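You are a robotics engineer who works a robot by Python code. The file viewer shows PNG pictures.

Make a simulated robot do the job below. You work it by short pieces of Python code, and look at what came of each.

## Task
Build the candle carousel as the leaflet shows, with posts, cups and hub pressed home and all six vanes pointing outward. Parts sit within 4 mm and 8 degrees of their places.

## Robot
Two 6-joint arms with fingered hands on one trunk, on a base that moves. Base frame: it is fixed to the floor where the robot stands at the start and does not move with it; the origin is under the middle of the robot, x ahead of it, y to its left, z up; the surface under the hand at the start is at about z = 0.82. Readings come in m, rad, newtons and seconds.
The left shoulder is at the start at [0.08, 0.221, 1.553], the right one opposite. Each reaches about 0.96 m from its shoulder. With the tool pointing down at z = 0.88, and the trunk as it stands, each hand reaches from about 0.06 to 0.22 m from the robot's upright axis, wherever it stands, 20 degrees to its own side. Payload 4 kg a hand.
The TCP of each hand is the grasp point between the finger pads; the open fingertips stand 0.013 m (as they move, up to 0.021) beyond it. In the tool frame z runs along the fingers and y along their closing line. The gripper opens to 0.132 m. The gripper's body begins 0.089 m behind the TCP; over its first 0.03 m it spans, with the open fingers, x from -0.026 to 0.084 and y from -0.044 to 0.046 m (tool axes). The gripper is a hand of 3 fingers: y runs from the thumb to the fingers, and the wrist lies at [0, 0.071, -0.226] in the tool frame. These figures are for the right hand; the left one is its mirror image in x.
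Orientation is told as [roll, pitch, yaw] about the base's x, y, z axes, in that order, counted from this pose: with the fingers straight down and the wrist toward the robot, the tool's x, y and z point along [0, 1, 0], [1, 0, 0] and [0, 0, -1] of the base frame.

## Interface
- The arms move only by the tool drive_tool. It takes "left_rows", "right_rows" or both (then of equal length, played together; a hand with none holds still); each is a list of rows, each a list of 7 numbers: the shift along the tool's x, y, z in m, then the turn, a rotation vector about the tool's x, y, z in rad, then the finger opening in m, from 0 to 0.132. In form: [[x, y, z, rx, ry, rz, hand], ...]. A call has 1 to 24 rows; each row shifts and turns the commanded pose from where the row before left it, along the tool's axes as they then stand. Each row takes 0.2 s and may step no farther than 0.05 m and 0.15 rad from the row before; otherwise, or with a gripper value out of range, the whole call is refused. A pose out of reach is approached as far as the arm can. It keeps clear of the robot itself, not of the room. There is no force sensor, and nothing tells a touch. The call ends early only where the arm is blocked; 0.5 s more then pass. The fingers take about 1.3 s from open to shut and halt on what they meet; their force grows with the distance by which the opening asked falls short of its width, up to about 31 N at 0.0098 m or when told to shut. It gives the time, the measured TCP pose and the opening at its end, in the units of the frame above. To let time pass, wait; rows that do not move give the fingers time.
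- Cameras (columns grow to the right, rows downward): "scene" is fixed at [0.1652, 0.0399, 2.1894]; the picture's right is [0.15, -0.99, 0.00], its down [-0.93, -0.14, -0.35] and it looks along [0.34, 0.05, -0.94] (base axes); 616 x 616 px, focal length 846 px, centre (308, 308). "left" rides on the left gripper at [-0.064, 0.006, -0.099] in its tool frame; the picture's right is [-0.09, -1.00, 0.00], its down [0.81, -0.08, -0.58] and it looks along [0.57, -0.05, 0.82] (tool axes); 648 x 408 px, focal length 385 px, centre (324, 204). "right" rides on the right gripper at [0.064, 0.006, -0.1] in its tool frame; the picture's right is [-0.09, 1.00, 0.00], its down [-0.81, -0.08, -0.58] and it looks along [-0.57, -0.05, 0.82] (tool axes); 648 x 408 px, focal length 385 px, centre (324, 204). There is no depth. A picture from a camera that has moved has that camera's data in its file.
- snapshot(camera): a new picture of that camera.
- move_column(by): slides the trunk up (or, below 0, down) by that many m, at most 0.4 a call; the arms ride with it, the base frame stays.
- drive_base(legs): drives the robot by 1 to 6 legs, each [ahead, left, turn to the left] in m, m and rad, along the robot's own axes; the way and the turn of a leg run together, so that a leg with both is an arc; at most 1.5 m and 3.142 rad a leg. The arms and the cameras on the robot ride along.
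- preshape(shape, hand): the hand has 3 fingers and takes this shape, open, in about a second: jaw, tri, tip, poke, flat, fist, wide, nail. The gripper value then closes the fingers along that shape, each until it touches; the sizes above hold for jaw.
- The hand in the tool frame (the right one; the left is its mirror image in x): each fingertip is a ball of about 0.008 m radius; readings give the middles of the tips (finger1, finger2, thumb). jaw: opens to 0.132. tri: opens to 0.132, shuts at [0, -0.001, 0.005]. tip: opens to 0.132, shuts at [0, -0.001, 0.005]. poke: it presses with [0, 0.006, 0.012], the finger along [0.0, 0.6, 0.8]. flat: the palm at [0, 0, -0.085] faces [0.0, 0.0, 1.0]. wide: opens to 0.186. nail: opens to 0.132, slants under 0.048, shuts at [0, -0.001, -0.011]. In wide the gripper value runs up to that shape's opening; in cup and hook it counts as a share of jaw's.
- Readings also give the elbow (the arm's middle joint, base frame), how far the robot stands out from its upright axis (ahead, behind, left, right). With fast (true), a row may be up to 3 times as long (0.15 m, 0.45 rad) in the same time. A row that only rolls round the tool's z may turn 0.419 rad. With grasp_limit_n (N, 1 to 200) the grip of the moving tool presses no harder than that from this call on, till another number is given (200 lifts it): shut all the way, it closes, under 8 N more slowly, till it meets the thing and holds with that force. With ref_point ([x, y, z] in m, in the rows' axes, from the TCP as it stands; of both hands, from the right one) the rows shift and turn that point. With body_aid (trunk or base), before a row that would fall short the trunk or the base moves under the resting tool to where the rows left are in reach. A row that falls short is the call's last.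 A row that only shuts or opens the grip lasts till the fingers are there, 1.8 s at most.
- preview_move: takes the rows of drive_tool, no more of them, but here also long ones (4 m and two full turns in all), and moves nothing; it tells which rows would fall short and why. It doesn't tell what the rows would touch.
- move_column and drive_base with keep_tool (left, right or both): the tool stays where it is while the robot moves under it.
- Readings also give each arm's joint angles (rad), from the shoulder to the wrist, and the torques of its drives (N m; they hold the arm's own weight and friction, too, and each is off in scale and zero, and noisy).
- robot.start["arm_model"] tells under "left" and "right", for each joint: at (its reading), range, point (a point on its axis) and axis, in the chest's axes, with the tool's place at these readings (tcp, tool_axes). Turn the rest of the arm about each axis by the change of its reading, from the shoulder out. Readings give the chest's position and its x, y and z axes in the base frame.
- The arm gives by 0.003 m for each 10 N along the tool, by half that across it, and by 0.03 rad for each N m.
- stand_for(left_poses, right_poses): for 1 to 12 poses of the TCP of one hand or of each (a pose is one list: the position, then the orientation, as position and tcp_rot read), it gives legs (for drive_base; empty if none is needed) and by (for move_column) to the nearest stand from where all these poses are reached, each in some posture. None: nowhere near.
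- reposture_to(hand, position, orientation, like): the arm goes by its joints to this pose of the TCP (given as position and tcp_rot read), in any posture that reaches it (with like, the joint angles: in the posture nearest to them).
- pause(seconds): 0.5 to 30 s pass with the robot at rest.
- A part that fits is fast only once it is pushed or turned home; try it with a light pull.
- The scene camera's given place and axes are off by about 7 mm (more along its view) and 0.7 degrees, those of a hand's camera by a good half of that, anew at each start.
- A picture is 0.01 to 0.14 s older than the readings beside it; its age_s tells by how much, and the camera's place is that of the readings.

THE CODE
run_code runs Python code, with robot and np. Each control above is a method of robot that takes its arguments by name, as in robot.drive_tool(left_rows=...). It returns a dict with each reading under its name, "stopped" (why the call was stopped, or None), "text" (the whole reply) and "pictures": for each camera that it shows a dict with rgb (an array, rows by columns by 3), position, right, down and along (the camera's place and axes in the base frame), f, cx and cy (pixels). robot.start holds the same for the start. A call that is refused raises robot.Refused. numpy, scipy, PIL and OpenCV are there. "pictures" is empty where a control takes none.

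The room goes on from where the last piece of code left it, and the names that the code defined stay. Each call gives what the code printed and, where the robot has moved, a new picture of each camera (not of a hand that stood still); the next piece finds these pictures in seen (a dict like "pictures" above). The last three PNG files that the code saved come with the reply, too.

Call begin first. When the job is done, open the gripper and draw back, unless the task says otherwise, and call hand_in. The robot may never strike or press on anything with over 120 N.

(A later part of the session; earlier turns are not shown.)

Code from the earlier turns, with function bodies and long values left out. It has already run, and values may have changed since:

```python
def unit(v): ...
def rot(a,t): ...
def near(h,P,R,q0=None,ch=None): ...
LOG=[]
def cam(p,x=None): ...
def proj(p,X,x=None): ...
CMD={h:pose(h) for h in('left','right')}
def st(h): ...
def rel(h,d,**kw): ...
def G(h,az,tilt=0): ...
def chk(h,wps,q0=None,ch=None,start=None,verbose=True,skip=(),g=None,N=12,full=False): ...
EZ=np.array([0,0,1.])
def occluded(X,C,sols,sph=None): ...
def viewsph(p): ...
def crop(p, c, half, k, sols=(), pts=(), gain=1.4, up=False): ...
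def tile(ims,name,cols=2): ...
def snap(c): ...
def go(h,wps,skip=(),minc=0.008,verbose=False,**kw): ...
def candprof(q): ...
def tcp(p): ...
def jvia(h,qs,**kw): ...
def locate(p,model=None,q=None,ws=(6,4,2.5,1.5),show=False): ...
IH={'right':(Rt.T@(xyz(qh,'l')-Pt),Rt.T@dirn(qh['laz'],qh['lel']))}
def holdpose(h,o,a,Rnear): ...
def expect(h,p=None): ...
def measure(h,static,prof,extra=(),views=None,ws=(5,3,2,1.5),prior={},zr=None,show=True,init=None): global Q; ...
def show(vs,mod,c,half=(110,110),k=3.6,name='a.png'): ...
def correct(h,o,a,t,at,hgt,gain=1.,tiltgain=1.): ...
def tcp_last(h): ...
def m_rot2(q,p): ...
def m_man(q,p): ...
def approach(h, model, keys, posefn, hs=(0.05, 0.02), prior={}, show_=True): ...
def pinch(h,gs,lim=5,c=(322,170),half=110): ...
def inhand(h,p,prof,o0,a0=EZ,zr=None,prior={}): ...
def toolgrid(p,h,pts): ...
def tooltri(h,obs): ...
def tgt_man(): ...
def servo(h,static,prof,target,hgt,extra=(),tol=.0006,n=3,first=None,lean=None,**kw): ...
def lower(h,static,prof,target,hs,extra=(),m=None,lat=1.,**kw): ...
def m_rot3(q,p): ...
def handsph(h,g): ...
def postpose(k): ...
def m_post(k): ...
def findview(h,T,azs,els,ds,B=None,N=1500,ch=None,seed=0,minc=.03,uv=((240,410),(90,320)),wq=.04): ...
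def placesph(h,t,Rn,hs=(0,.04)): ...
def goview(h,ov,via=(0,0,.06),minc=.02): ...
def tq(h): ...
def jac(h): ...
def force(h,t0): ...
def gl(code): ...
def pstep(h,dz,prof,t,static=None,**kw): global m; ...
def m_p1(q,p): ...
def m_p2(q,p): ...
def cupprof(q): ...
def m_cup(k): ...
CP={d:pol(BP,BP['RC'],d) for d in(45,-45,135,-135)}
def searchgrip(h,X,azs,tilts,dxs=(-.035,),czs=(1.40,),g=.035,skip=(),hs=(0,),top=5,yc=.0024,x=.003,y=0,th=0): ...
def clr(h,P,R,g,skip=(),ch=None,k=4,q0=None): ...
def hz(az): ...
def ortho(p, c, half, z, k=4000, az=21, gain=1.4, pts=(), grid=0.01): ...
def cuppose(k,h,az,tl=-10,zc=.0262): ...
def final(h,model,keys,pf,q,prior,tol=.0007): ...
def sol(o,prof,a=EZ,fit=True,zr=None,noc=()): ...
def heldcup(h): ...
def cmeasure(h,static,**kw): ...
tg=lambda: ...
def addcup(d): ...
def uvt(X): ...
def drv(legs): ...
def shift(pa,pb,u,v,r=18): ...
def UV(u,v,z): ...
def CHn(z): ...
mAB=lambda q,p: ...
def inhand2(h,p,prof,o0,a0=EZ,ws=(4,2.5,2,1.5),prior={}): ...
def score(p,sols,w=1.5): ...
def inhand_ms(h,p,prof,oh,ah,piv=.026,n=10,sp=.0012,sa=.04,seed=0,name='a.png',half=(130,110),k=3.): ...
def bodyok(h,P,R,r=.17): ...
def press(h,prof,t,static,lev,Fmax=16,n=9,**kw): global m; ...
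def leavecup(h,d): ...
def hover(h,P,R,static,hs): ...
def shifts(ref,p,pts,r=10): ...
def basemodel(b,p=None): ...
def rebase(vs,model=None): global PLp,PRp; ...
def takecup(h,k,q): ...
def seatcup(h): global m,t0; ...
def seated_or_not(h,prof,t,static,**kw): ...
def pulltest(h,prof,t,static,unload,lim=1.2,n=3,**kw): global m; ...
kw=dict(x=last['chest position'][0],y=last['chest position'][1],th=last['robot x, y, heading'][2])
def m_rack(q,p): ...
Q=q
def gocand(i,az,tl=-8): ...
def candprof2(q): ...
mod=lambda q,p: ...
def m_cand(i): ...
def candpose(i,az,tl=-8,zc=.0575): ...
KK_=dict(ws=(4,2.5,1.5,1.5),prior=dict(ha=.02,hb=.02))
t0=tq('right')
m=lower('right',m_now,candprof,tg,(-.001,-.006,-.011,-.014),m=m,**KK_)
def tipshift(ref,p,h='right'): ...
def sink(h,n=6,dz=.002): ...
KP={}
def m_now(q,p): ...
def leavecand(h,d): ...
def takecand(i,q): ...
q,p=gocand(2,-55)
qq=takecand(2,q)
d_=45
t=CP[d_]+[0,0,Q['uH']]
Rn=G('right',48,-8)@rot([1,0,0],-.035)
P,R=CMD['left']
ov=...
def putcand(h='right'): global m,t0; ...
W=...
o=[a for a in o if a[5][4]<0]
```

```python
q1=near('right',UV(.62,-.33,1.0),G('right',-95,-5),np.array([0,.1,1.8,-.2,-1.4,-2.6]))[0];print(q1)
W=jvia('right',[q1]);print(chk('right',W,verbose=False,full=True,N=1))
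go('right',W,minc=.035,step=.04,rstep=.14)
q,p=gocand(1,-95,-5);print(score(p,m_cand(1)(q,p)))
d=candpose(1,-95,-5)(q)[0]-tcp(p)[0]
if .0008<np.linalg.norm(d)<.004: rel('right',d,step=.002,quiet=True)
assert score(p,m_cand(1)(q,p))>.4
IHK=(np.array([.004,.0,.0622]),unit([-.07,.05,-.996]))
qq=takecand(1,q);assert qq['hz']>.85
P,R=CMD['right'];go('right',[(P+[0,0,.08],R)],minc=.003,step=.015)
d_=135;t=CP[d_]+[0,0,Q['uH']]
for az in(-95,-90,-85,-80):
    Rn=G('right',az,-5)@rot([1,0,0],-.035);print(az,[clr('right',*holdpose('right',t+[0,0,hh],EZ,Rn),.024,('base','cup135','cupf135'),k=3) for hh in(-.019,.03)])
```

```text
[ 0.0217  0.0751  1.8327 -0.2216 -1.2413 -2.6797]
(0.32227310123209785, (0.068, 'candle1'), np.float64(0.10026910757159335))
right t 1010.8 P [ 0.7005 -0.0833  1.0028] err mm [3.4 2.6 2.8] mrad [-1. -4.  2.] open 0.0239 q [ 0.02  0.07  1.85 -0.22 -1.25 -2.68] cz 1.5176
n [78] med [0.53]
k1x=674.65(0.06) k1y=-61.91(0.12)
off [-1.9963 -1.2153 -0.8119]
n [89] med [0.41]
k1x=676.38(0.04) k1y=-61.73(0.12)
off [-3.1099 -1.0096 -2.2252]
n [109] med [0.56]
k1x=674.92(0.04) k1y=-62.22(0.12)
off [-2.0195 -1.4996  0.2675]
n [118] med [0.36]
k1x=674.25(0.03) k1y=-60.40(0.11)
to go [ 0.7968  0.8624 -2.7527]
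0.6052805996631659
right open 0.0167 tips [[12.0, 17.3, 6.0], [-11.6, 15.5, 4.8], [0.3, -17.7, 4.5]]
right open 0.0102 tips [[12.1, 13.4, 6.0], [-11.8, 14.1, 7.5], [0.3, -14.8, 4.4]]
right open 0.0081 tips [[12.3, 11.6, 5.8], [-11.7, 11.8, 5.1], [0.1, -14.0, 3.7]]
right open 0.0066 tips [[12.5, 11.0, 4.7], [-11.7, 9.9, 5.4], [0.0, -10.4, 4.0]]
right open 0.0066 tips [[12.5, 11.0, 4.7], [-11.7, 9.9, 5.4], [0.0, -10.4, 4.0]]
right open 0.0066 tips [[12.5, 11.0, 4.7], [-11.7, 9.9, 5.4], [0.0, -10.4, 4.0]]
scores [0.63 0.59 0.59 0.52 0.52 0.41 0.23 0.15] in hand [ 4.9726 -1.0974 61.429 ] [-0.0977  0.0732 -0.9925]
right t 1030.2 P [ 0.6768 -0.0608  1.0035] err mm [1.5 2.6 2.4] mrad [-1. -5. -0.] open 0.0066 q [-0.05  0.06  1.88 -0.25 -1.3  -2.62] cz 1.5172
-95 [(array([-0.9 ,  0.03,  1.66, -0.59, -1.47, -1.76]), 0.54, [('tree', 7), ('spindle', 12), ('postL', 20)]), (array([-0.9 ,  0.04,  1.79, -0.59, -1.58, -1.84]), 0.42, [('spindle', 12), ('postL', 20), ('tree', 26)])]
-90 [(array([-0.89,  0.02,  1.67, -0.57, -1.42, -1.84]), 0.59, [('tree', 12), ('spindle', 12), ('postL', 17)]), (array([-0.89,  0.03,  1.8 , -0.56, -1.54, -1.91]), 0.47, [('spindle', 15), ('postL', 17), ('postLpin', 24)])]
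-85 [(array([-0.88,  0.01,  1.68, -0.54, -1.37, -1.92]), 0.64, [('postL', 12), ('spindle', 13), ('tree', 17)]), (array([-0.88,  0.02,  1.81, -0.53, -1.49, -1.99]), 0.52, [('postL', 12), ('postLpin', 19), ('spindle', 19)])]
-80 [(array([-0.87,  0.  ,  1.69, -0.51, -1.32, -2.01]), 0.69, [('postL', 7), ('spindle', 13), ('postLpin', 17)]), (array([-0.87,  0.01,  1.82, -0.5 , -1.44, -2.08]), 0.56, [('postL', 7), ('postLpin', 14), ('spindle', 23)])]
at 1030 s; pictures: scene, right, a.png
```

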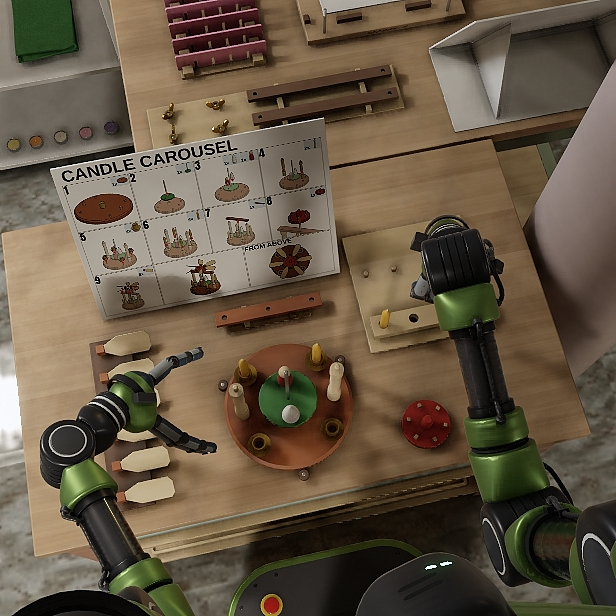

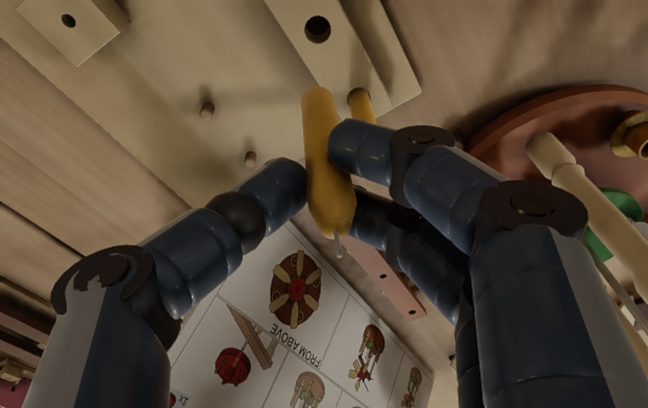

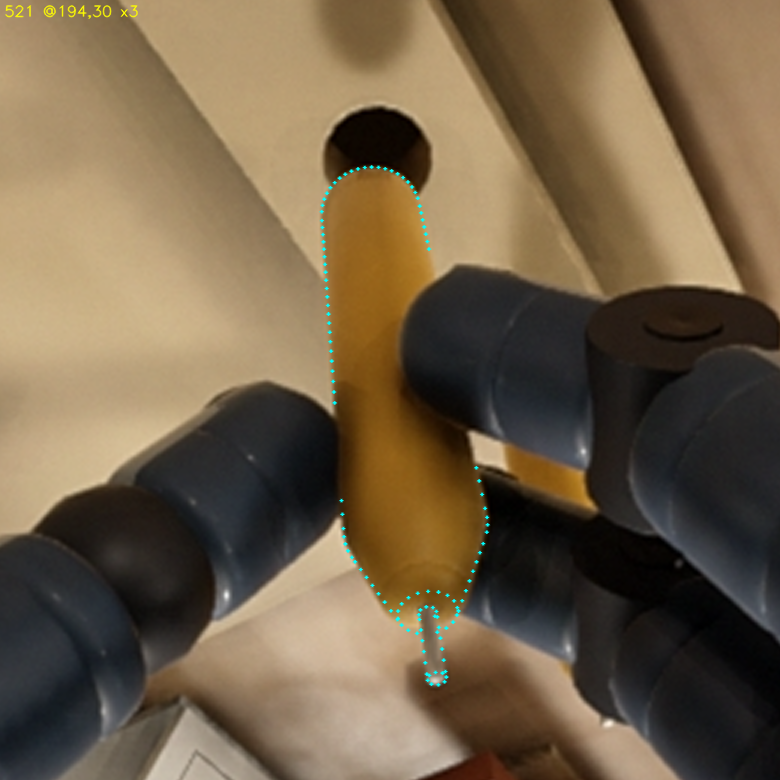

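```python
Rn=G('right',-88,-5)@rot([1,0,0],-.035)
ov=findview('left',t+[0,0,.005],(-80,-25),(10,35),(.19,.29),B=placesph('right',t,Rn,(-.018,.03)),N=3000,minc=.03,uv=((230,420),(50,280)),wq=.03)
ov=[o for o in ov if bodyok('left',o[1],o[2])>0]
goview('left',ov,minc=.028)
W=[holdpose('right',x,EZ,R_) for x,R_ in[(UV(.52,-.27,.93),G('right',-100,-5)),(UV(.41,-.19,.92),G('right',-100,-5)),(UV(.395,-.10,.915),Rn),(UV(.41,-.02,.91),Rn)]]+[holdpose('right',t+hz(190)*.008+[0,0,.025],EZ,Rn)]
print(chk('right',W,full=True))
p=locate(snap('left'),m_now,show=True);tile([crop(p,(324,204),(324,204),1.25,m_now(Q,p))],'b.png',1)
```

```text
0.11 [0.4053 0.266  0.9377] [ 0.56 -0.28  1.72  1.2  -1.18  2.63] (0.05, 'other') (-72, 16, 0.23, 243, 102)
0.1 [0.3493 0.2444 0.9105] [ 0.34 -0.28  1.86  0.69 -1.36  2.72] (0.051, 'vane4') (-68, 22, 0.22, 417, 237)
0.09 [0.3589 0.2628 0.9507] [ 0.63 -0.23  1.74  1.16 -1.55  2.45] (0.058, 'vane5') (-71, 21, 0.25, 377, 97)
view (-72, 16, 0.23, 243, 102) (0.3753076173384997, (0.046, 'vane4'), np.float64(0.02804812984989402))
left t 1031.2 P [0.4037 0.2633 0.9335] err mm [-1.6 -2.7 -4.2] mrad [ 0. -7. -0.] open 0.1315 q [ 0.57 -0.29  1.72  1.21 -1.18  2.6 ] cz 1.5174
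wp [ 0.5854 -0.0674  0.9915] q [-0.14 -0.14  2.05 -0.32 -1.37 -2.45] margin 0.52 min 0.39 jump 0.02 clear (0.045, 'candle0')
wp [ 0.454  -0.0321  0.9815] q [-0.54 -0.36  2.21 -0.51 -1.46 -2.07] margin 0.36 min 0.36 jump 0.04 clear (0.067, 'postR')
wp [0.4081 0.0473 0.9765] q [-0.81 -0.26  2.11 -0.53 -1.5  -2.03] margin 0.45 min 0.36 jump 0.04 clear (0.038, 'postR')
wp [0.3934 0.1273 0.9715] q [-0.94 -0.07  1.92 -0.57 -1.56 -1.92] margin 0.45 min 0.36 jump 0.04 clear (0.03, 'spindle')
wp [0.4128 0.1556 0.9621] q [-0.91  0.01  1.8  -0.56 -1.51 -1.93] margin 0.49 min 0.36 jump 0.04 clear (0.016, 'postL')
(0.359856264266885, (0.016, 'postL'), np.float64(0.041897376177067125))
n [1537] med [0.43]
at 1031 s; pictures: scene, left, b.png
```

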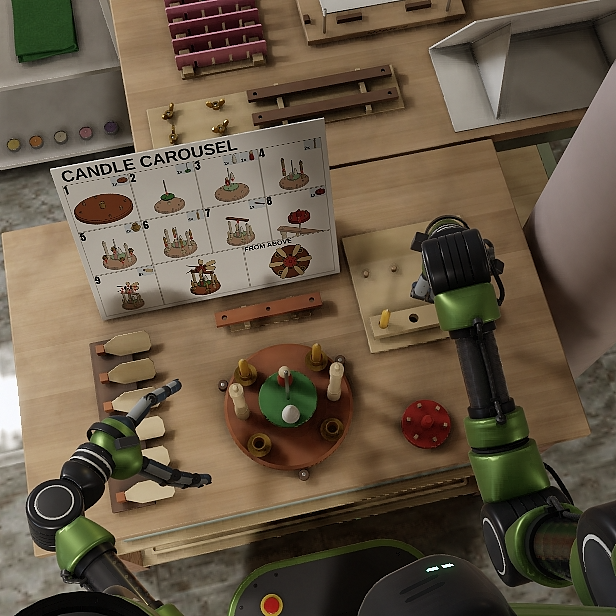

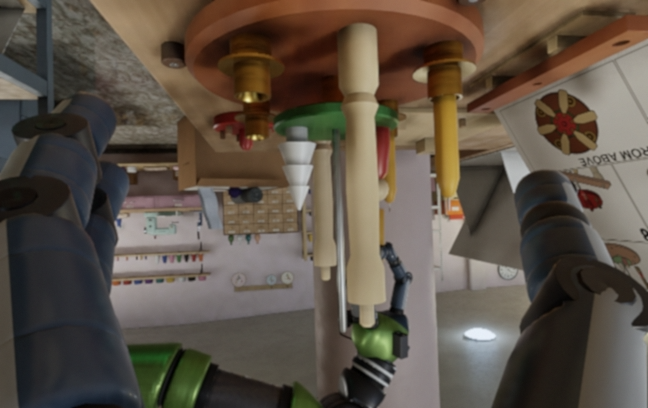

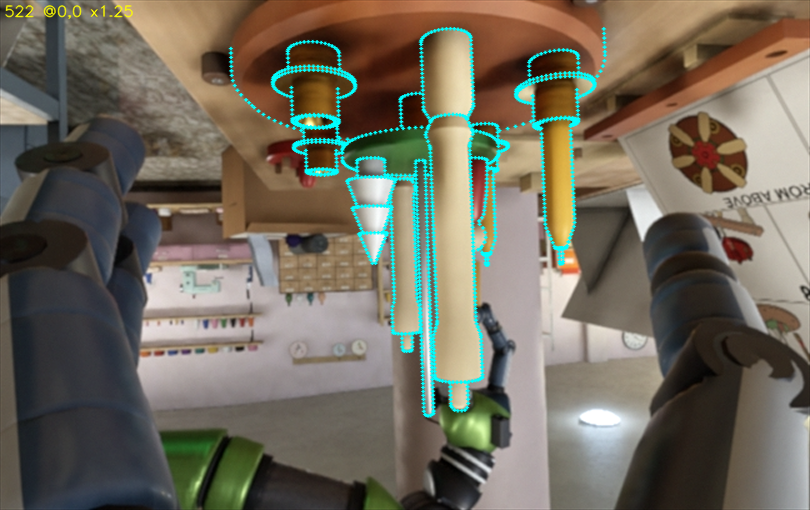

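```python
W[1]=holdpose('right',UV(.425,-.21,.92),EZ,G('right',-100,-5))
go('right',W,minc=.014,step=.018,rstep=.07,verbose=True)
ref,p=putcand()
```

```text
wp [ 0.5854 -0.0674  0.9915] q [-0.14 -0.14  2.05 -0.32 -1.37 -2.45] margin 0.52 min 0.39 jump 0.02 clear (0.045, 'candle0')
wp [ 0.4752 -0.0454  0.9815] q [-0.44 -0.35  2.2  -0.47 -1.42 -2.16] margin 0.37 min 0.37 jump 0.03 clear (0.066, 'hub')
wp [0.4081 0.0473 0.9765] q [-0.81 -0.26  2.11 -0.53 -1.5  -2.03] margin 0.45 min 0.37 jump 0.03 clear (0.035, 'postR')
wp [0.3934 0.1273 0.9715] q [-0.94 -0.07  1.92 -0.57 -1.56 -1.92] margin 0.45 min 0.37 jump 0.03 clear (0.03, 'spindle')
wp [0.4128 0.1556 0.9621] q [-0.91  0.01  1.8  -0.56 -1.51 -1.93] margin 0.49 min 0.37 jump 0.03 clear (0.016, 'postL')
right t 1038.6 P [0.4137 0.1559 0.9624] err mm [0.9 0.3 0.3] mrad [ 2. -1. -3.] open 0.0055 q [-0.92  0.01  1.82 -0.56 -1.52 -1.92] cz 1.5181
n [992, 1569] med [0.44, 0.41]
hx=407.29(0.06) hy=158.45(0.11) hz=900.72(0.13) ha=29.32(1.07) hb=-1.91(2.26)
height 25.2 lateral [-9.9   0.54  0.  ] tilt mrad [29. -2.]
height 5.1 lateral [ 0.82 -1.17  0.  ] tilt mrad [ 8. -7.]
height 4.8 lateral [0.49 0.02 0.  ] tilt mrad [ 8. -8.]
height -0.4 lateral [0.27 0.51 0.  ] tilt mrad [  9. -19.]
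   in hand [ 4.7838  0.8395 59.9931] [-0.0744  0.035  -0.9966] rotor [ -0.2  -4.8 197.7]
height -8.0 lateral [0.43 0.49 0.  ] tilt mrad [ 19. -17.]
   in hand [ 4.7303  1.4672 60.1556] [-0.0746  0.0246 -0.9969] rotor [ -0.2  -4.8 197.7]
height -13.4 lateral [0.23 1.38 0.  ] tilt mrad [  3. -36.]
   in hand [ 4.2636  1.2178 59.6209] [-0.0571  0.04   -0.9976] rotor [ -0.2  -4.8 197.7]
[ 0.2806 -0.6657 -1.0003]
tcp z 919.4 foot if no slip -17.5 tip shift px [ 0.33 -0.48] F [-0.1 -0.7  1.6]
tcp z 917.6 foot if no slip -19.3 tip shift px [-1.46 -0.47] F [-0.  -0.   0.2]
tcp z 916.8 foot if no slip -20.1 tip shift px [-2.06  2.14] F [ 2.2  1.3 -2.2]
at 1046 s; pictures: scene, right, b.png
```

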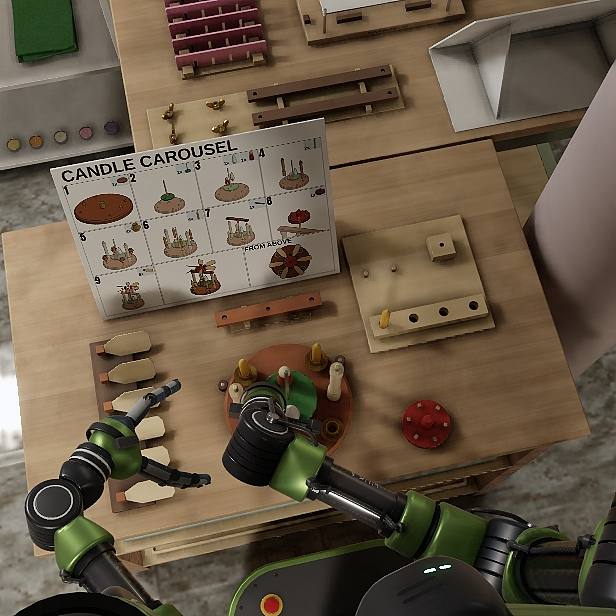

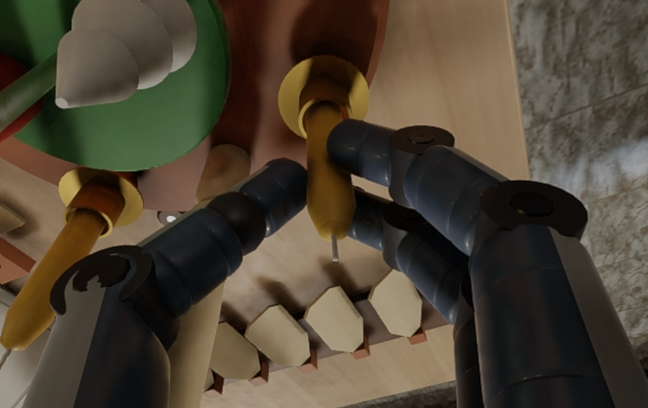

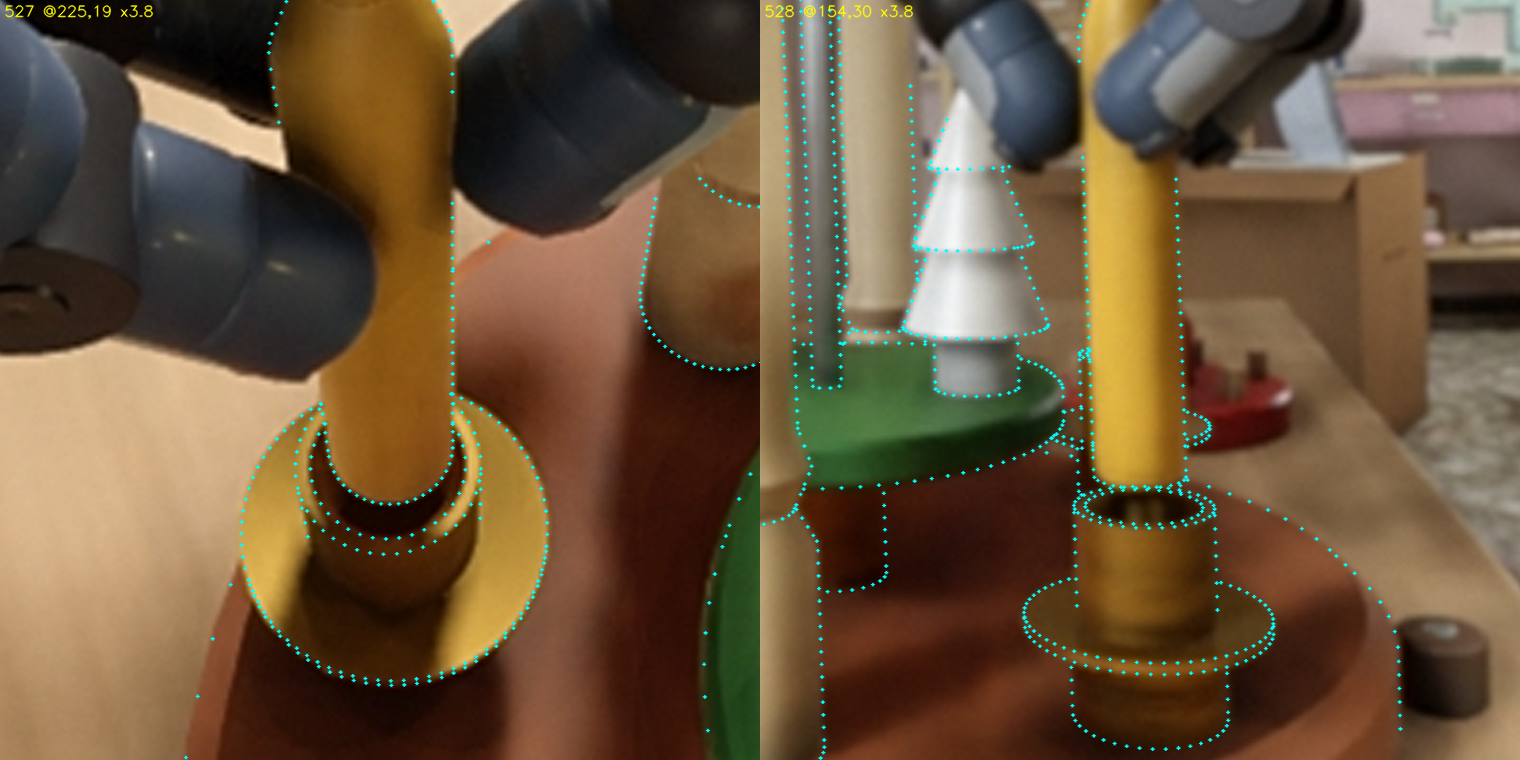

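```python
leavecand('right',135)
assert abs(KP[135][0][2]-.0145)<.0015
Rb_=CMD['right'][1]
W=[(UV(.40,-.03,.995),Rb_),(UV(.395,-.10,.995),Rb_),(UV(.425,-.21,.99),G('right',-100,-5)),(UV(.54,-.28,.99),G('right',-100,-5))]
go('right',W,minc=.004,step=.02,rstep=.07,verbose=True)
q,p=gocand(0,-100,-8);print(score(p,m_cand(0)(q,p)))
```

```text
wp [0.4195 0.1563 0.9551] q [-0.9   0.01  1.78 -0.58 -1.48 -1.92] margin 0.53 min 0.53 jump 0.01 clear (0.004, 'cand135')
wp [0.4058 0.1624 0.9751] q [-0.94  0.02  1.82 -0.59 -1.55 -1.92] margin 0.46 min 0.46 jump 0.01 clear (0.005, 'cand135')
right t 1050.7 P [0.4095 0.1643 0.9782] err mm [3.7 1.9 3.1] mrad [ 1. -4. -2.] open 0.0237 q [-0.95  0.02  1.84 -0.6  -1.56 -1.91] cz 1.5181
n [794, 1488] med [0.48, 0.4]
hx=417.32(0.15) hy=158.09(0.40) hz=857.50(0.11) ha=0.05(2.25) hb=8.08(5.47)
height 14.1 lateral [0.13 0.19 0.  ] tilt mrad [0. 8.]
wp [0.3842 0.1153 0.995 ] q [-0.97 -0.1   2.01 -0.6  -1.62 -1.94] margin 0.39 min 0.39 jump 0.02 clear (0.016, 'postL')
wp [0.4046 0.0482 0.995 ] q [-0.84 -0.26  2.16 -0.56 -1.54 -2.03] margin 0.41 min 0.39 jump 0.02 clear (0.037, 'spindle')
wp [ 0.472  -0.0437  0.99  ] q [-0.51 -0.37  2.22 -0.56 -1.42 -2.1 ] margin 0.34 min 0.34 jump 0.03 clear (0.041, 'postR')
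wp [ 0.6045 -0.0679  0.99  ] q [-0.14 -0.12  2.02 -0.38 -1.3  -2.44] margin 0.55 min 0.34 jump 0.04 clear (0.071, 'postR')
right t 1055.8 P [ 0.6057 -0.066   0.9902] err mm [1.2 1.9 0.2] mrad [ 2. -3. -2.] open 0.0237 q [-0.15 -0.13  2.04 -0.38 -1.3  -2.43] cz 1.5174
n [81] med [0.3]
k0x=656.32(0.05) k0y=-12.83(0.10)
off [-3.2289 -0.8967 -2.0111]
n [98] med [0.41]
k0x=655.74(0.04) k0y=-12.42(0.10)
off [-2.879  -0.5725 -1.1068]
n [115] med [0.36]
k0x=655.03(0.04) k0y=-12.80(0.09)
off [-3.2732 -1.5326 -0.8948]
n [126] med [0.3]
k0x=656.17(0.04) k0y=-11.61(0.10)
to go [ 1.7377  0.3448 -0.5844]
0.623811543289354
at 1063 s; pictures: scene, right, a.png
```

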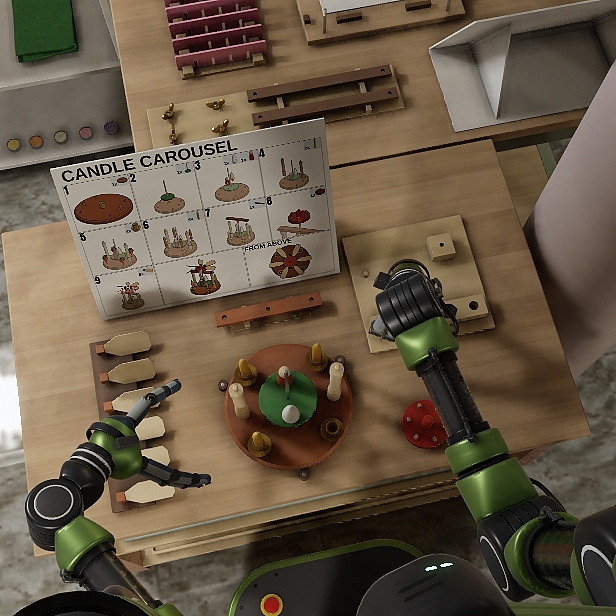

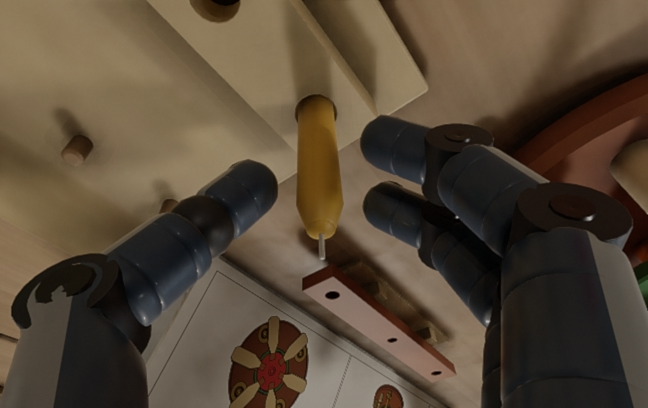

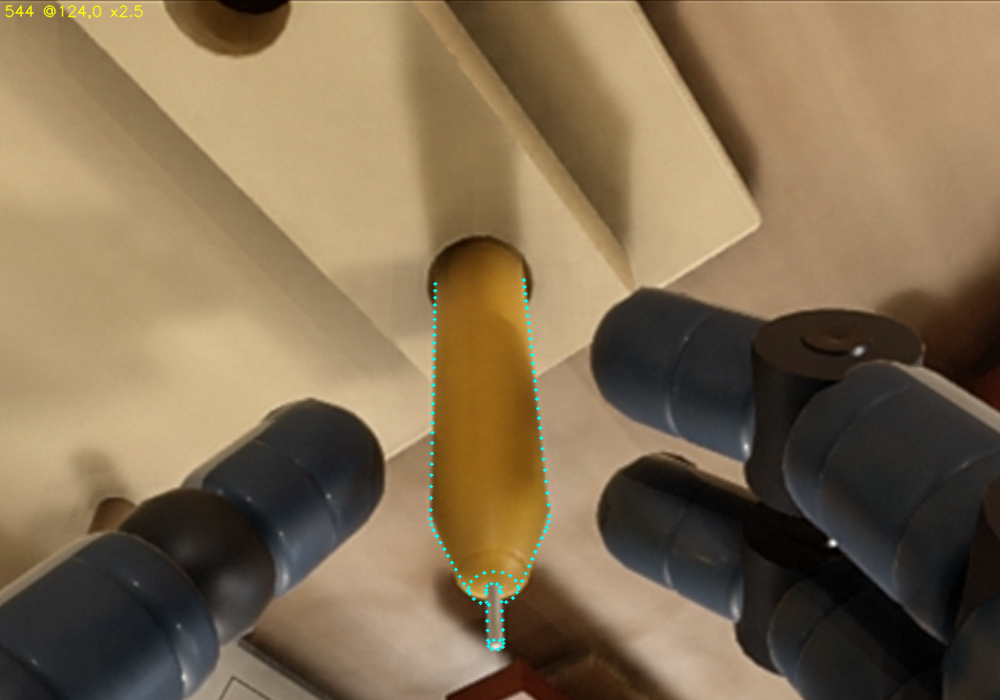

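```python
rel('right',[.0016,.0003,-.0005],step=.002,quiet=True)
IHK=(np.array([.006,.0,.0615]),unit([-.11,.06,-.992]))
qq=takecand(0,q);assert qq['hz']>.85
P,R=CMD['right'];go('right',[(P+[0,0,.06],R)],minc=.003,step=.015)
d_=-135;t=CP[d_]+[0,0,Q['uH']]
for az in(-135,-130,-125,-120):
    Rn=G('right',az,-8)@rot([1,0,0],-.035);print(az,[clr('right',*holdpose('right',t+[0,0,hh],EZ,Rn),.024,('base','cup-135','cupf-135'),k=3) for hh in(-.019,.03)])
Rn=G('right',-127,-8)@rot([1,0,0],-.035)
ov=findview('left',t+[0,0,.005],(-56,-25),(10,35),(.2,.30),B=placesph('right',t,Rn,(-.018,.03)),N=4000,minc=.03,uv=((230,420),(50,280)),wq=.02)
ov=[o for o in ov if bodyok('left',o[1],o[2])>0.02]
goview('left',ov,minc=.028)
W=[holdpose('right',x,EZ,R_) for x,R_ in[(UV(.54,-.28,.915),G('right',-110,-8)),(UV(.44,-.21,.91),Rn)]]+[holdpose('right',t+hz(-125)*.01+[0,0,.025],EZ,Rn)]
print(chk('right',W,full=True))
p=locate(snap('left'),m_now,show=True);tile([crop(p,(324,204),(324,204),1.25,m_now(Q,p))],'b.png',1)
```

```text
right open 0.017 tips [[12.5, 17.5, 4.4], [-11.7, 16.9, 5.1], [0.7, -18.5, 5.7]]
right open 0.0108 tips [[12.6, 13.5, 5.8], [-12.5, 13.4, 4.9], [-0.5, -14.4, 4.0]]
right open 0.0091 tips [[12.0, 11.2, 4.4], [-11.4, 12.2, 5.1], [-1.0, -13.9, 4.1]]
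right open 0.008 tips [[12.0, 11.2, 4.4], [-12.4, 11.1, 5.1], [-0.1, -10.9, 3.2]]
right open 0.008 tips [[12.0, 11.2, 4.4], [-12.4, 11.1, 5.1], [-0.1, -10.9, 3.2]]
right open 0.0061 tips [[12.4, 10.5, 4.7], [-12.4, 11.1, 5.1], [-0.2, -10.2, 3.9]]
scores [0.57 0.57 0.54 0.45 0.44 0.38 0.32 0.2 ] in hand [ 6.9162 -1.5624 62.021 ] [-0.13    0.0899 -0.9874]
right t 1075.2 P [ 0.6564 -0.013   0.9839] err mm [1.5 2.  1.7] mrad [ 0. -5. -5.] open 0.0061 q [-0.17  0.04  1.83 -0.34 -1.28 -2.38] cz 1.5174
-135 [(array([-0.71, -0.13,  1.83, -0.63, -1.74, -1.33]), 0.27, [('tree', 18), ('postR', 27), ('rotor', 30)]), (array([-0.71, -0.12,  1.96, -0.65, -1.86, -1.42]), 0.15, [('postR', 27), ('tree', 29), ('postRpin', 36)])]
-130 [(array([-0.7 , -0.14,  1.84, -0.62, -1.69, -1.41]), 0.32, [('tree', 20), ('postR', 24), ('rotor', 30)]), (array([-0.7 , -0.13,  1.97, -0.64, -1.8 , -1.49]), 0.21, [('postR', 24), ('tree', 30), ('postRpin', 32)])]
-125 [(array([-0.69, -0.16,  1.85, -0.62, -1.63, -1.48]), 0.38, [('postR', 20), ('tree', 22), ('postRpin', 28)]), (array([-0.69, -0.14,  1.99, -0.63, -1.75, -1.57]), 0.26, [('postR', 20), ('postRpin', 28), ('tree', 31)])]
-120 [(array([-0.69, -0.17,  1.86, -0.61, -1.58, -1.56]), 0.43, [('postR', 16), ('tree', 24), ('postRpin', 25)]), (array([-0.69, -0.16,  2.  , -0.62, -1.69, -1.64]), 0.31, [('postR', 16), ('postRpin', 24), ('tree', 32)])]
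-0.07 [0.3868 0.1852 0.9506] [ 0.07 -0.26  1.97  0.16 -1.6  -1.93] (0.049, 'vane4') (-53, 27, 0.29, 258, 123)
-0.08 [0.3777 0.1629 0.9453] [-0.01 -0.27  1.97  0.14 -1.6  -1.94] (0.043, 'cupf135') (-50, 28, 0.27, 274, 170)
-0.09 [0.3527 0.1535 0.9302] [-0.02 -0.22  1.86  0.16 -1.7  -2.09] (0.04, 'cupf135') (-51, 25, 0.27, 284, 257)
view (-53, 27, 0.29, 258, 123) (0.2414478970778151, (0.032, 'postLpin'), np.float64(0.10999300250417537))
left t 1097.9 P [0.3833 0.1838 0.9459] err mm [-3.5 -1.4 -4.7] mrad [ 3. -0.  0.] open 0.1315 q [ 0.07 -0.29  1.98  0.16 -1.58 -1.94] cz 1.5174
wp [ 0.6079 -0.0704  0.9773] q [-0.1  -0.09  1.96 -0.36 -1.37 -2.29] margin 0.6 min 0.6 jump 0.01 clear (0.089, 'hub')
wp [ 0.4885 -0.0418  0.9723] q [-0.46 -0.28  2.12 -0.59 -1.63 -1.72] margin 0.37 min 0.37 jump 0.05 clear (0.057, 'hub')
wp [0.4564 0.0354 0.9629] q [-0.7  -0.17  1.99 -0.63 -1.76 -1.53] margin 0.25 min 0.25 jump 0.05 clear (0.025, 'cup-135')
(0.24826672616176126, (0.025, 'cup-135'), np.float64(0.04986641908961098))
n [1653] med [0.42]
at 1098 s; pictures: scene, right, left, a.png, b.png
```

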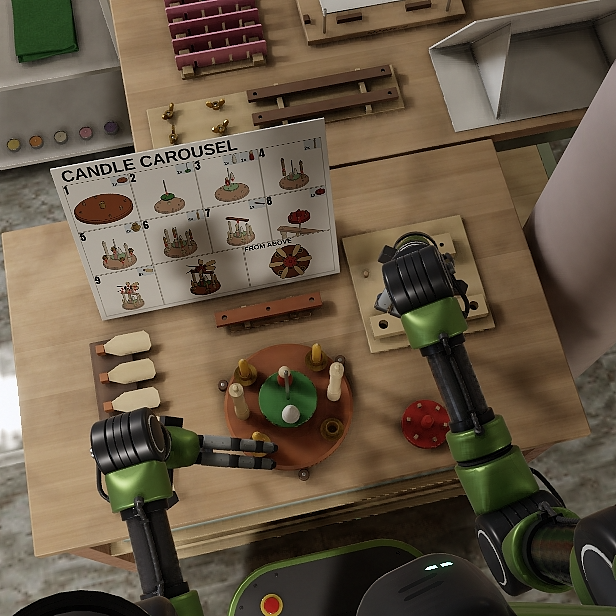

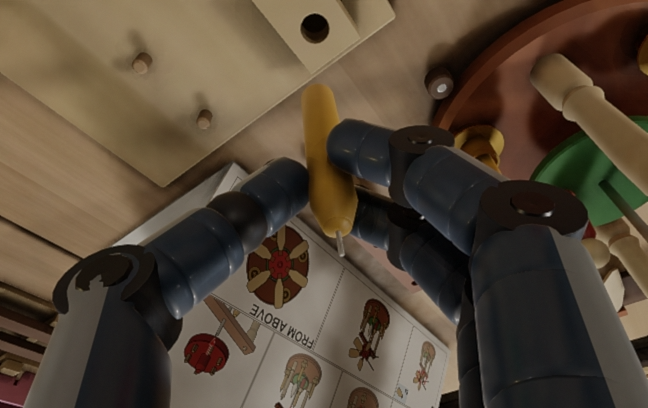

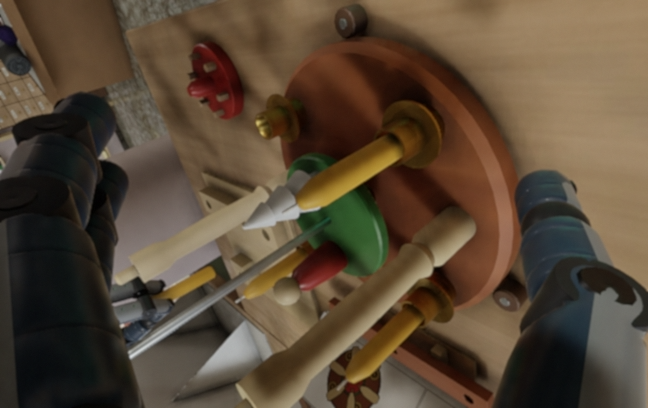

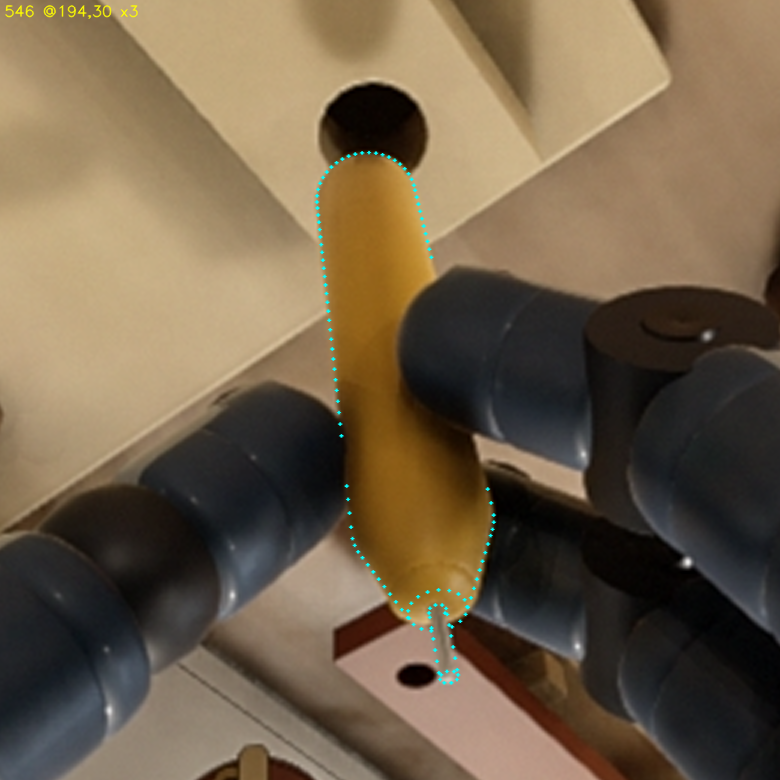

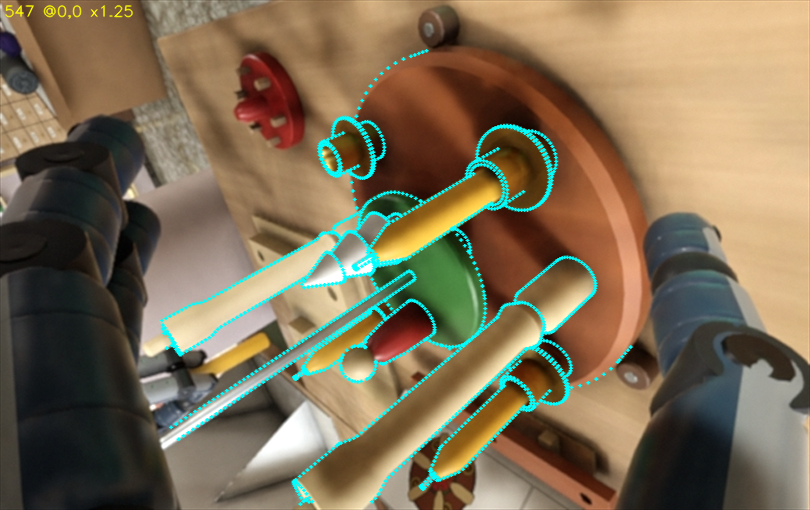

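```python
go('right',W,minc=.02,step=.018,rstep=.07)
ref,p=putcand()
assert expect('right',p)[0][2]-t[2]<-.017
leavecand('right',-135)
```

```text
right t 1101.7 P [0.4579 0.0366 0.9639] err mm [1.5 1.2 1. ] mrad [-3. -1.  3.] open 0.0062 q [-0.72 -0.17  2.   -0.64 -1.77 -1.52] cz 1.5174
n [932, 1687] med [0.43, 0.42]
hx=454.79(0.07) hy=41.25(0.08) hz=903.17(0.18) ha=-11.25(1.45) hb=-28.97(1.92)
height 27.6 lateral [-4.87 -5.71  0.  ] tilt mrad [-11. -29.]
height 3.8 lateral [0.24 0.18 0.  ] tilt mrad [  1. -15.]
height -2.2 lateral [-0.2  -0.19  0.  ] tilt mrad [  3. -11.]
   in hand [ 6.2059 -0.8162 60.5801] [-0.0958  0.0769 -0.9924] rotor [ -0.2  -4.8 197.7]
height -7.5 lateral [-0.25 -0.26  0.  ] tilt mrad [ 4. -9.]
   in hand [ 6.3323 -0.8516 60.7621] [-0.0984  0.0774 -0.9921] rotor [ -0.2  -4.8 197.7]
height -13.8 lateral [-0.19 -0.04  0.  ] tilt mrad [  1. -10.]
   in hand [ 6.3203 -0.8344 60.4901] [-0.0962  0.0774 -0.9924] rotor [ -0.2  -4.8 197.7]
[-0.9361 -0.4461  0.2015]
tcp z 920.0 foot if no slip -16.1 tip shift px [-0.28  0.28] F [ 0.1 -1.6  2.9]
tcp z 918.6 foot if no slip -17.5 tip shift px [-0.01  0.53] F [ 1.5  2.4 -2. ]
tcp z 916.9 foot if no slip -19.2 tip shift px [1.52 4.7 ] F [-0.6  0.4 -2.8]
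wp [0.4618 0.0427 0.9568] q [-0.7  -0.12  1.94 -0.64 -1.77 -1.54] margin 0.23 min 0.23 jump 0.02 clear (0.002, 'cand-135')
wp [0.4556 0.029  0.9768] q [-0.7  -0.15  2.03 -0.65 -1.82 -1.58] margin 0.19 min 0.19 jump 0.02 clear (0.005, 'cand-135')
right t 1113.2 P [0.4576 0.0322 0.9786] err mm [2.  3.2 1.8] mrad [ 6. -1. -3.] open 0.0238 q [-0.71 -0.16  2.04 -0.65 -1.82 -1.56] cz 1.5164
n [913, 1701] med [0.4, 0.42]
hx=459.32(0.16) hy=46.89(0.22) hz=858.71(0.14) ha=2.86(2.46) hb=7.78(3.33)
height 15.3 lateral [-0.35 -0.07  0.  ] tilt mrad [3. 8.]
at 1113 s; pictures: scene, right, b.png, a.png
```

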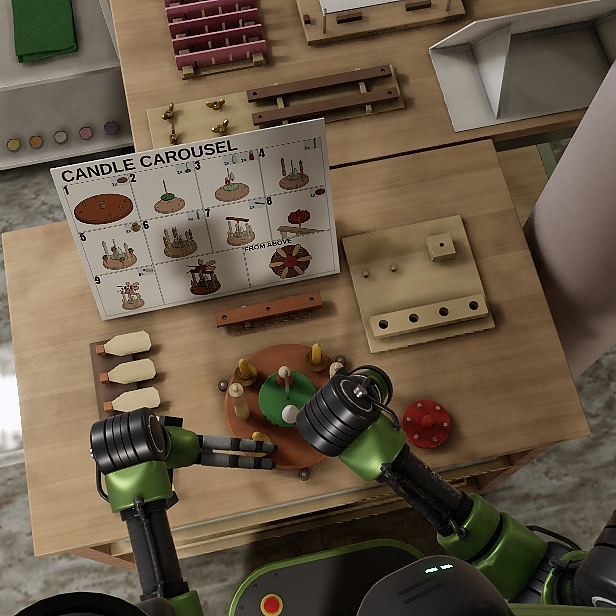

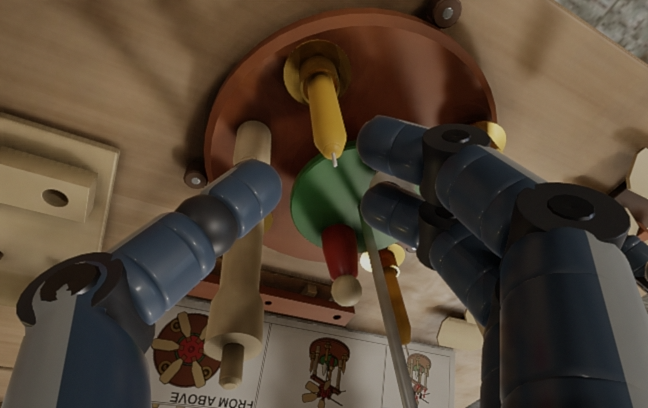

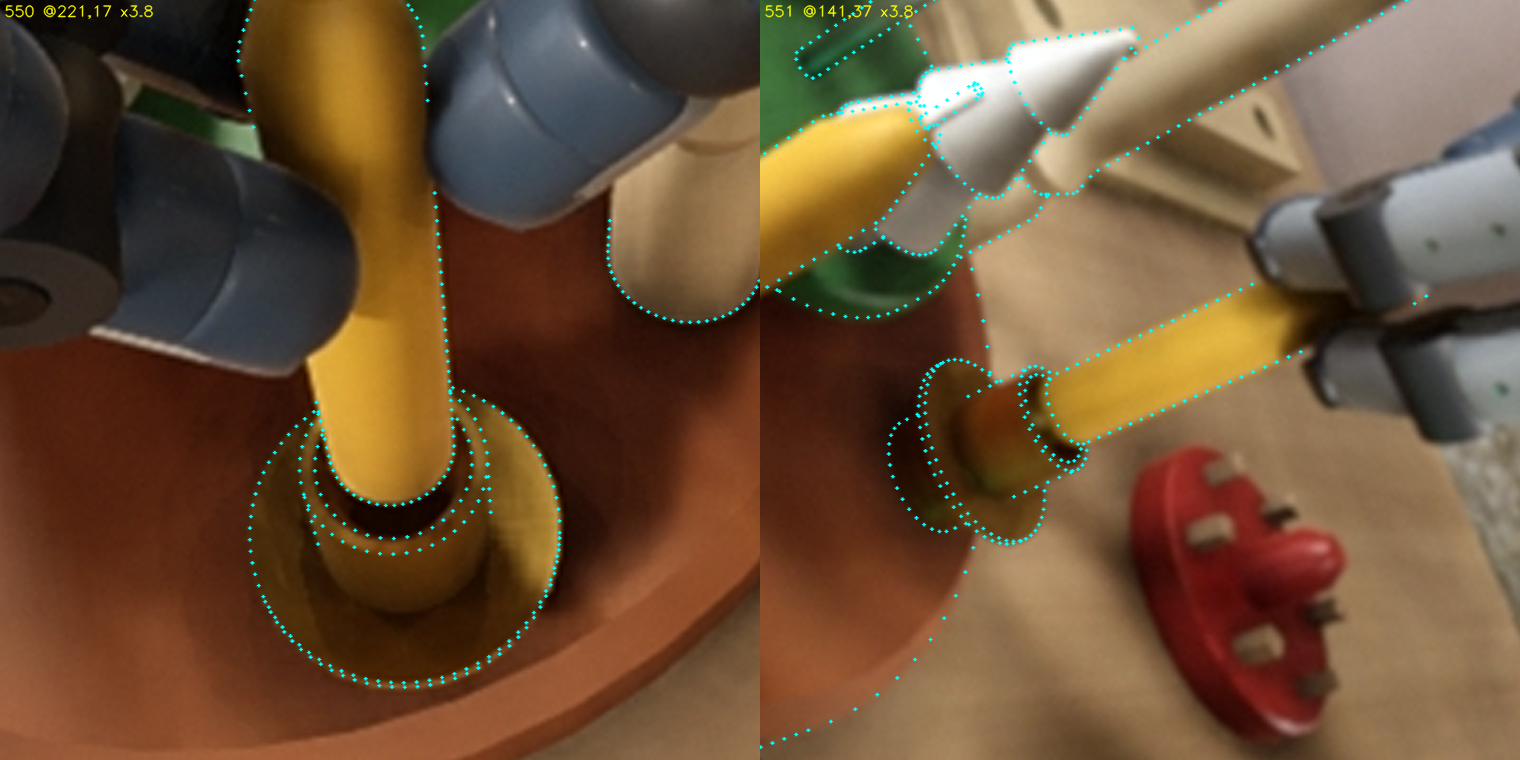

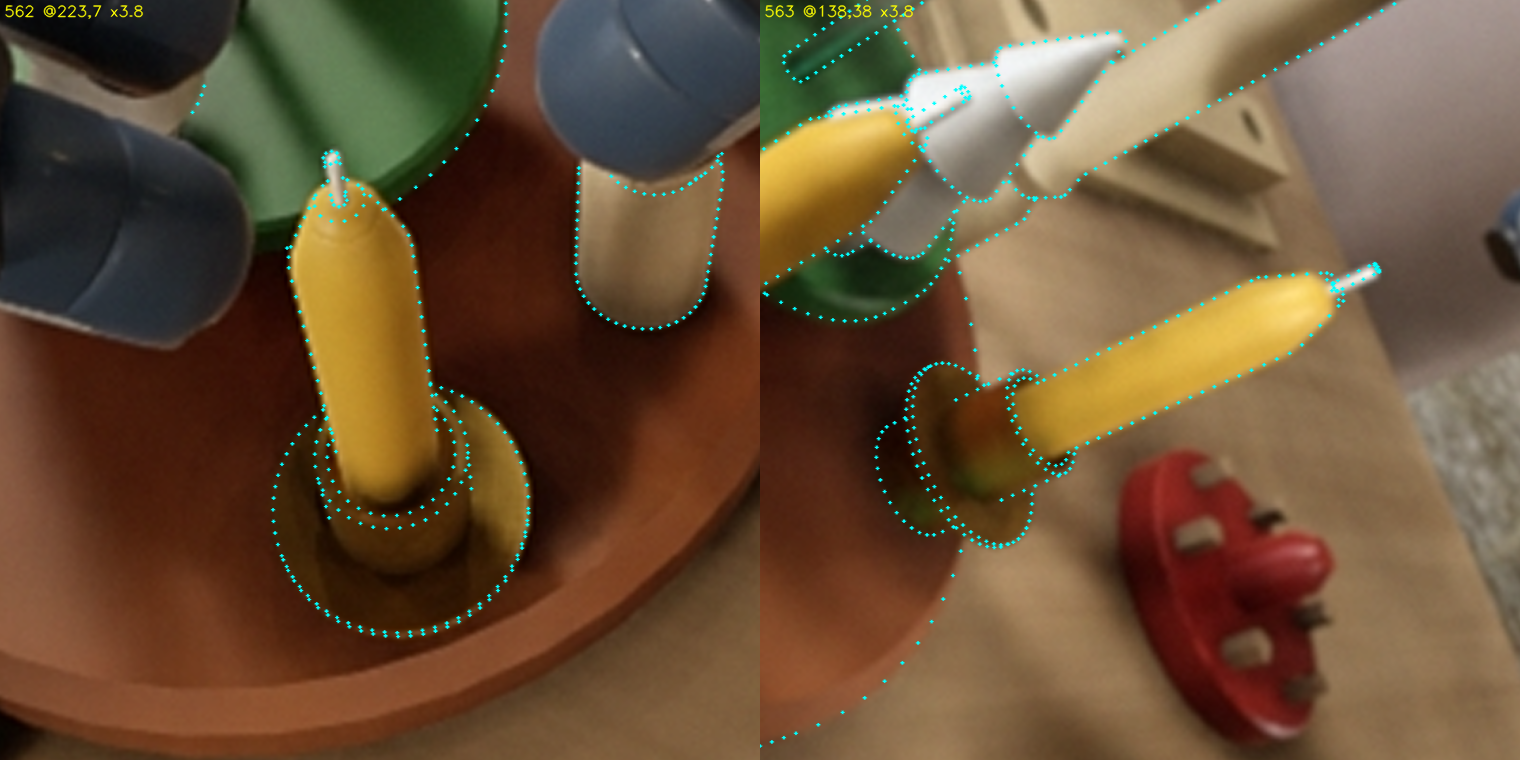

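```python
BC=np.array([.645,.185,.84]);cand=[]
for p in LOG[150:]:
    if p['cam']=='scene': continue
    C,Rc=cam(p)[:2];v=Rc.T@(BC-C)
    if v[2]<.05: continue
    uv=proj(p,np.array([BC+hz(111)*s for s in(-.09,0,.09)]))
    if (uv[:,0]>5).all() and (uv[:,0]<643).all() and (uv[:,1]>5).all() and (uv[:,1]<403).all() and not occluded(np.array([BC+hz(111)*s for s in(-.08,0,.08)]),C,[],viewsph(p)).any():
        d=unit(BC-C);cand.append((p['id'],p['cam'][0],round(v[2],2),round(np.degrees(np.arctan2(d[1],d[0]))),round(np.degrees(np.arcsin(-d[2])))))
print(cand[:70])
```

```text
[(151, 'r', np.float64(0.34), 126, 38), (152, 'r', np.float64(0.34), 126, 38), (153, 'r', np.float64(0.34), 126, 38), (156, 'l', np.float64(0.32), 9, 22), (158, 'l', np.float64(0.32), 9, 22), (160, 'l', np.float64(0.32), 9, 22), (162, 'l', np.float64(0.32), 9, 22), (164, 'l', np.float64(0.32), 9, 22), (166, 'l', np.float64(0.32), 9, 22), (168, 'l', np.float64(0.32), 9, 22), (170, 'l', np.float64(0.32), 9, 22), (171, 'l', np.float64(0.31), 9, 22), (174, 'l', np.float64(0.32), 9, 22), (176, 'l', np.float64(0.32), 9, 22), (178, 'l', np.float64(0.32), 9, 22), (180, 'l', np.float64(0.32), 9, 22), (182, 'l', np.float64(0.32), 9, 22), (184, 'l', np.float64(0.32), 9, 22), (186, 'l', np.float64(0.32), 9, 22), (188, 'l', np.float64(0.32), 9, 22), (190, 'l', np.float64(0.32), 9, 22), (192, 'l', np.float64(0.32), 9, 22), (193, 'l', np.float64(0.32), 9, 22), (195, 'r', np.float64(0.37), 130, 50), (196, 'r', np.float64(0.34), 130, 46), (197, 'r', np.float64(0.32), 130, 43), (201, 'l', np.float64(0.36), -30, 24), (203, 'l', np.float64(0.36), -30, 24), (205, 'l', np.float64(0.36), -30, 24), (207, 'l', np.float64(0.36), -30, 24), (209, 'l', np.float64(0.36), -30, 24), (211, 'l', np.float64(0.36), -30, 24), (213, 'l',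 np.float64(0.36), -30, 24), (215, 'l', np.float64(0.36), -30, 24), (217, 'l', np.float64(0.36), -30, 24), (219, 'l', np.float64(0.36), -30, 24), (221, 'l', np.float64(0.36), -30, 24), (223, 'l', np.float64(0.36), -30, 24), (225, 'l', np.float64(0.36), -30, 24), (227, 'l', np.float64(0.36), -30, 24), (229, 'l', np.float64(0.36), -30, 24), (231, 'l', np.float64(0.36), -30, 24), (233, 'l', np.float64(0.36), -30, 24), (235, 'l', np.float64(0.36), -30, 24), (236, 'l', np.float64(0.36), -30, 24), (240, 'l', np.float64(0.3), -40, 18), (253, 'r', np.float64(0.37), 33, 20), (255, 'r', np.float64(0.37), 33, 20), (257, 'r', np.float64(0.37), 33, 20), (259, 'r', np.float64(0.37), 33, 20), (261, 'r', np.float64(0.37), 33, 20), (263, 'r', np.float64(0.37), 33, 20), (265, 'r', np.float64(0.37), 33, 20), (267, 'r', np.float64(0.37), 33, 20), (269, 'r', np.float64(0.37), 33, 20), (271, 'r', np.float64(0.37), 33, 20), (273, 'r', np.float64(0.37), 33, 20), (275, 'r', np.float64(0.37), 33, 20), (277, 'r', np.float64(0.37), 33, 20), (279, 'r', np.float64(0.37), 33, 20), (281, 'r', np.float64(0.37), 33, 20), (299, 'r', np.float64(0.31), 40, 27), (301, 'r', np.float64(0.3), 40, 25), (303, 'r', np.float64(0.3), 40, 25), (305, 'r', np.float64(0.3), 40, 25), (307, 'r', np.float64(0.3), 40, 24), (331, 'r', np.float64(0.35), 42, 31), (333, 'r', np.float64(0.35), 42, 31), (334, 'r', np.float64(0.32), 40, 29), (335, 'r', np.float64(0.3), 40, 25)]
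at 1113 s; pictures: none, as the robot has not moved
```

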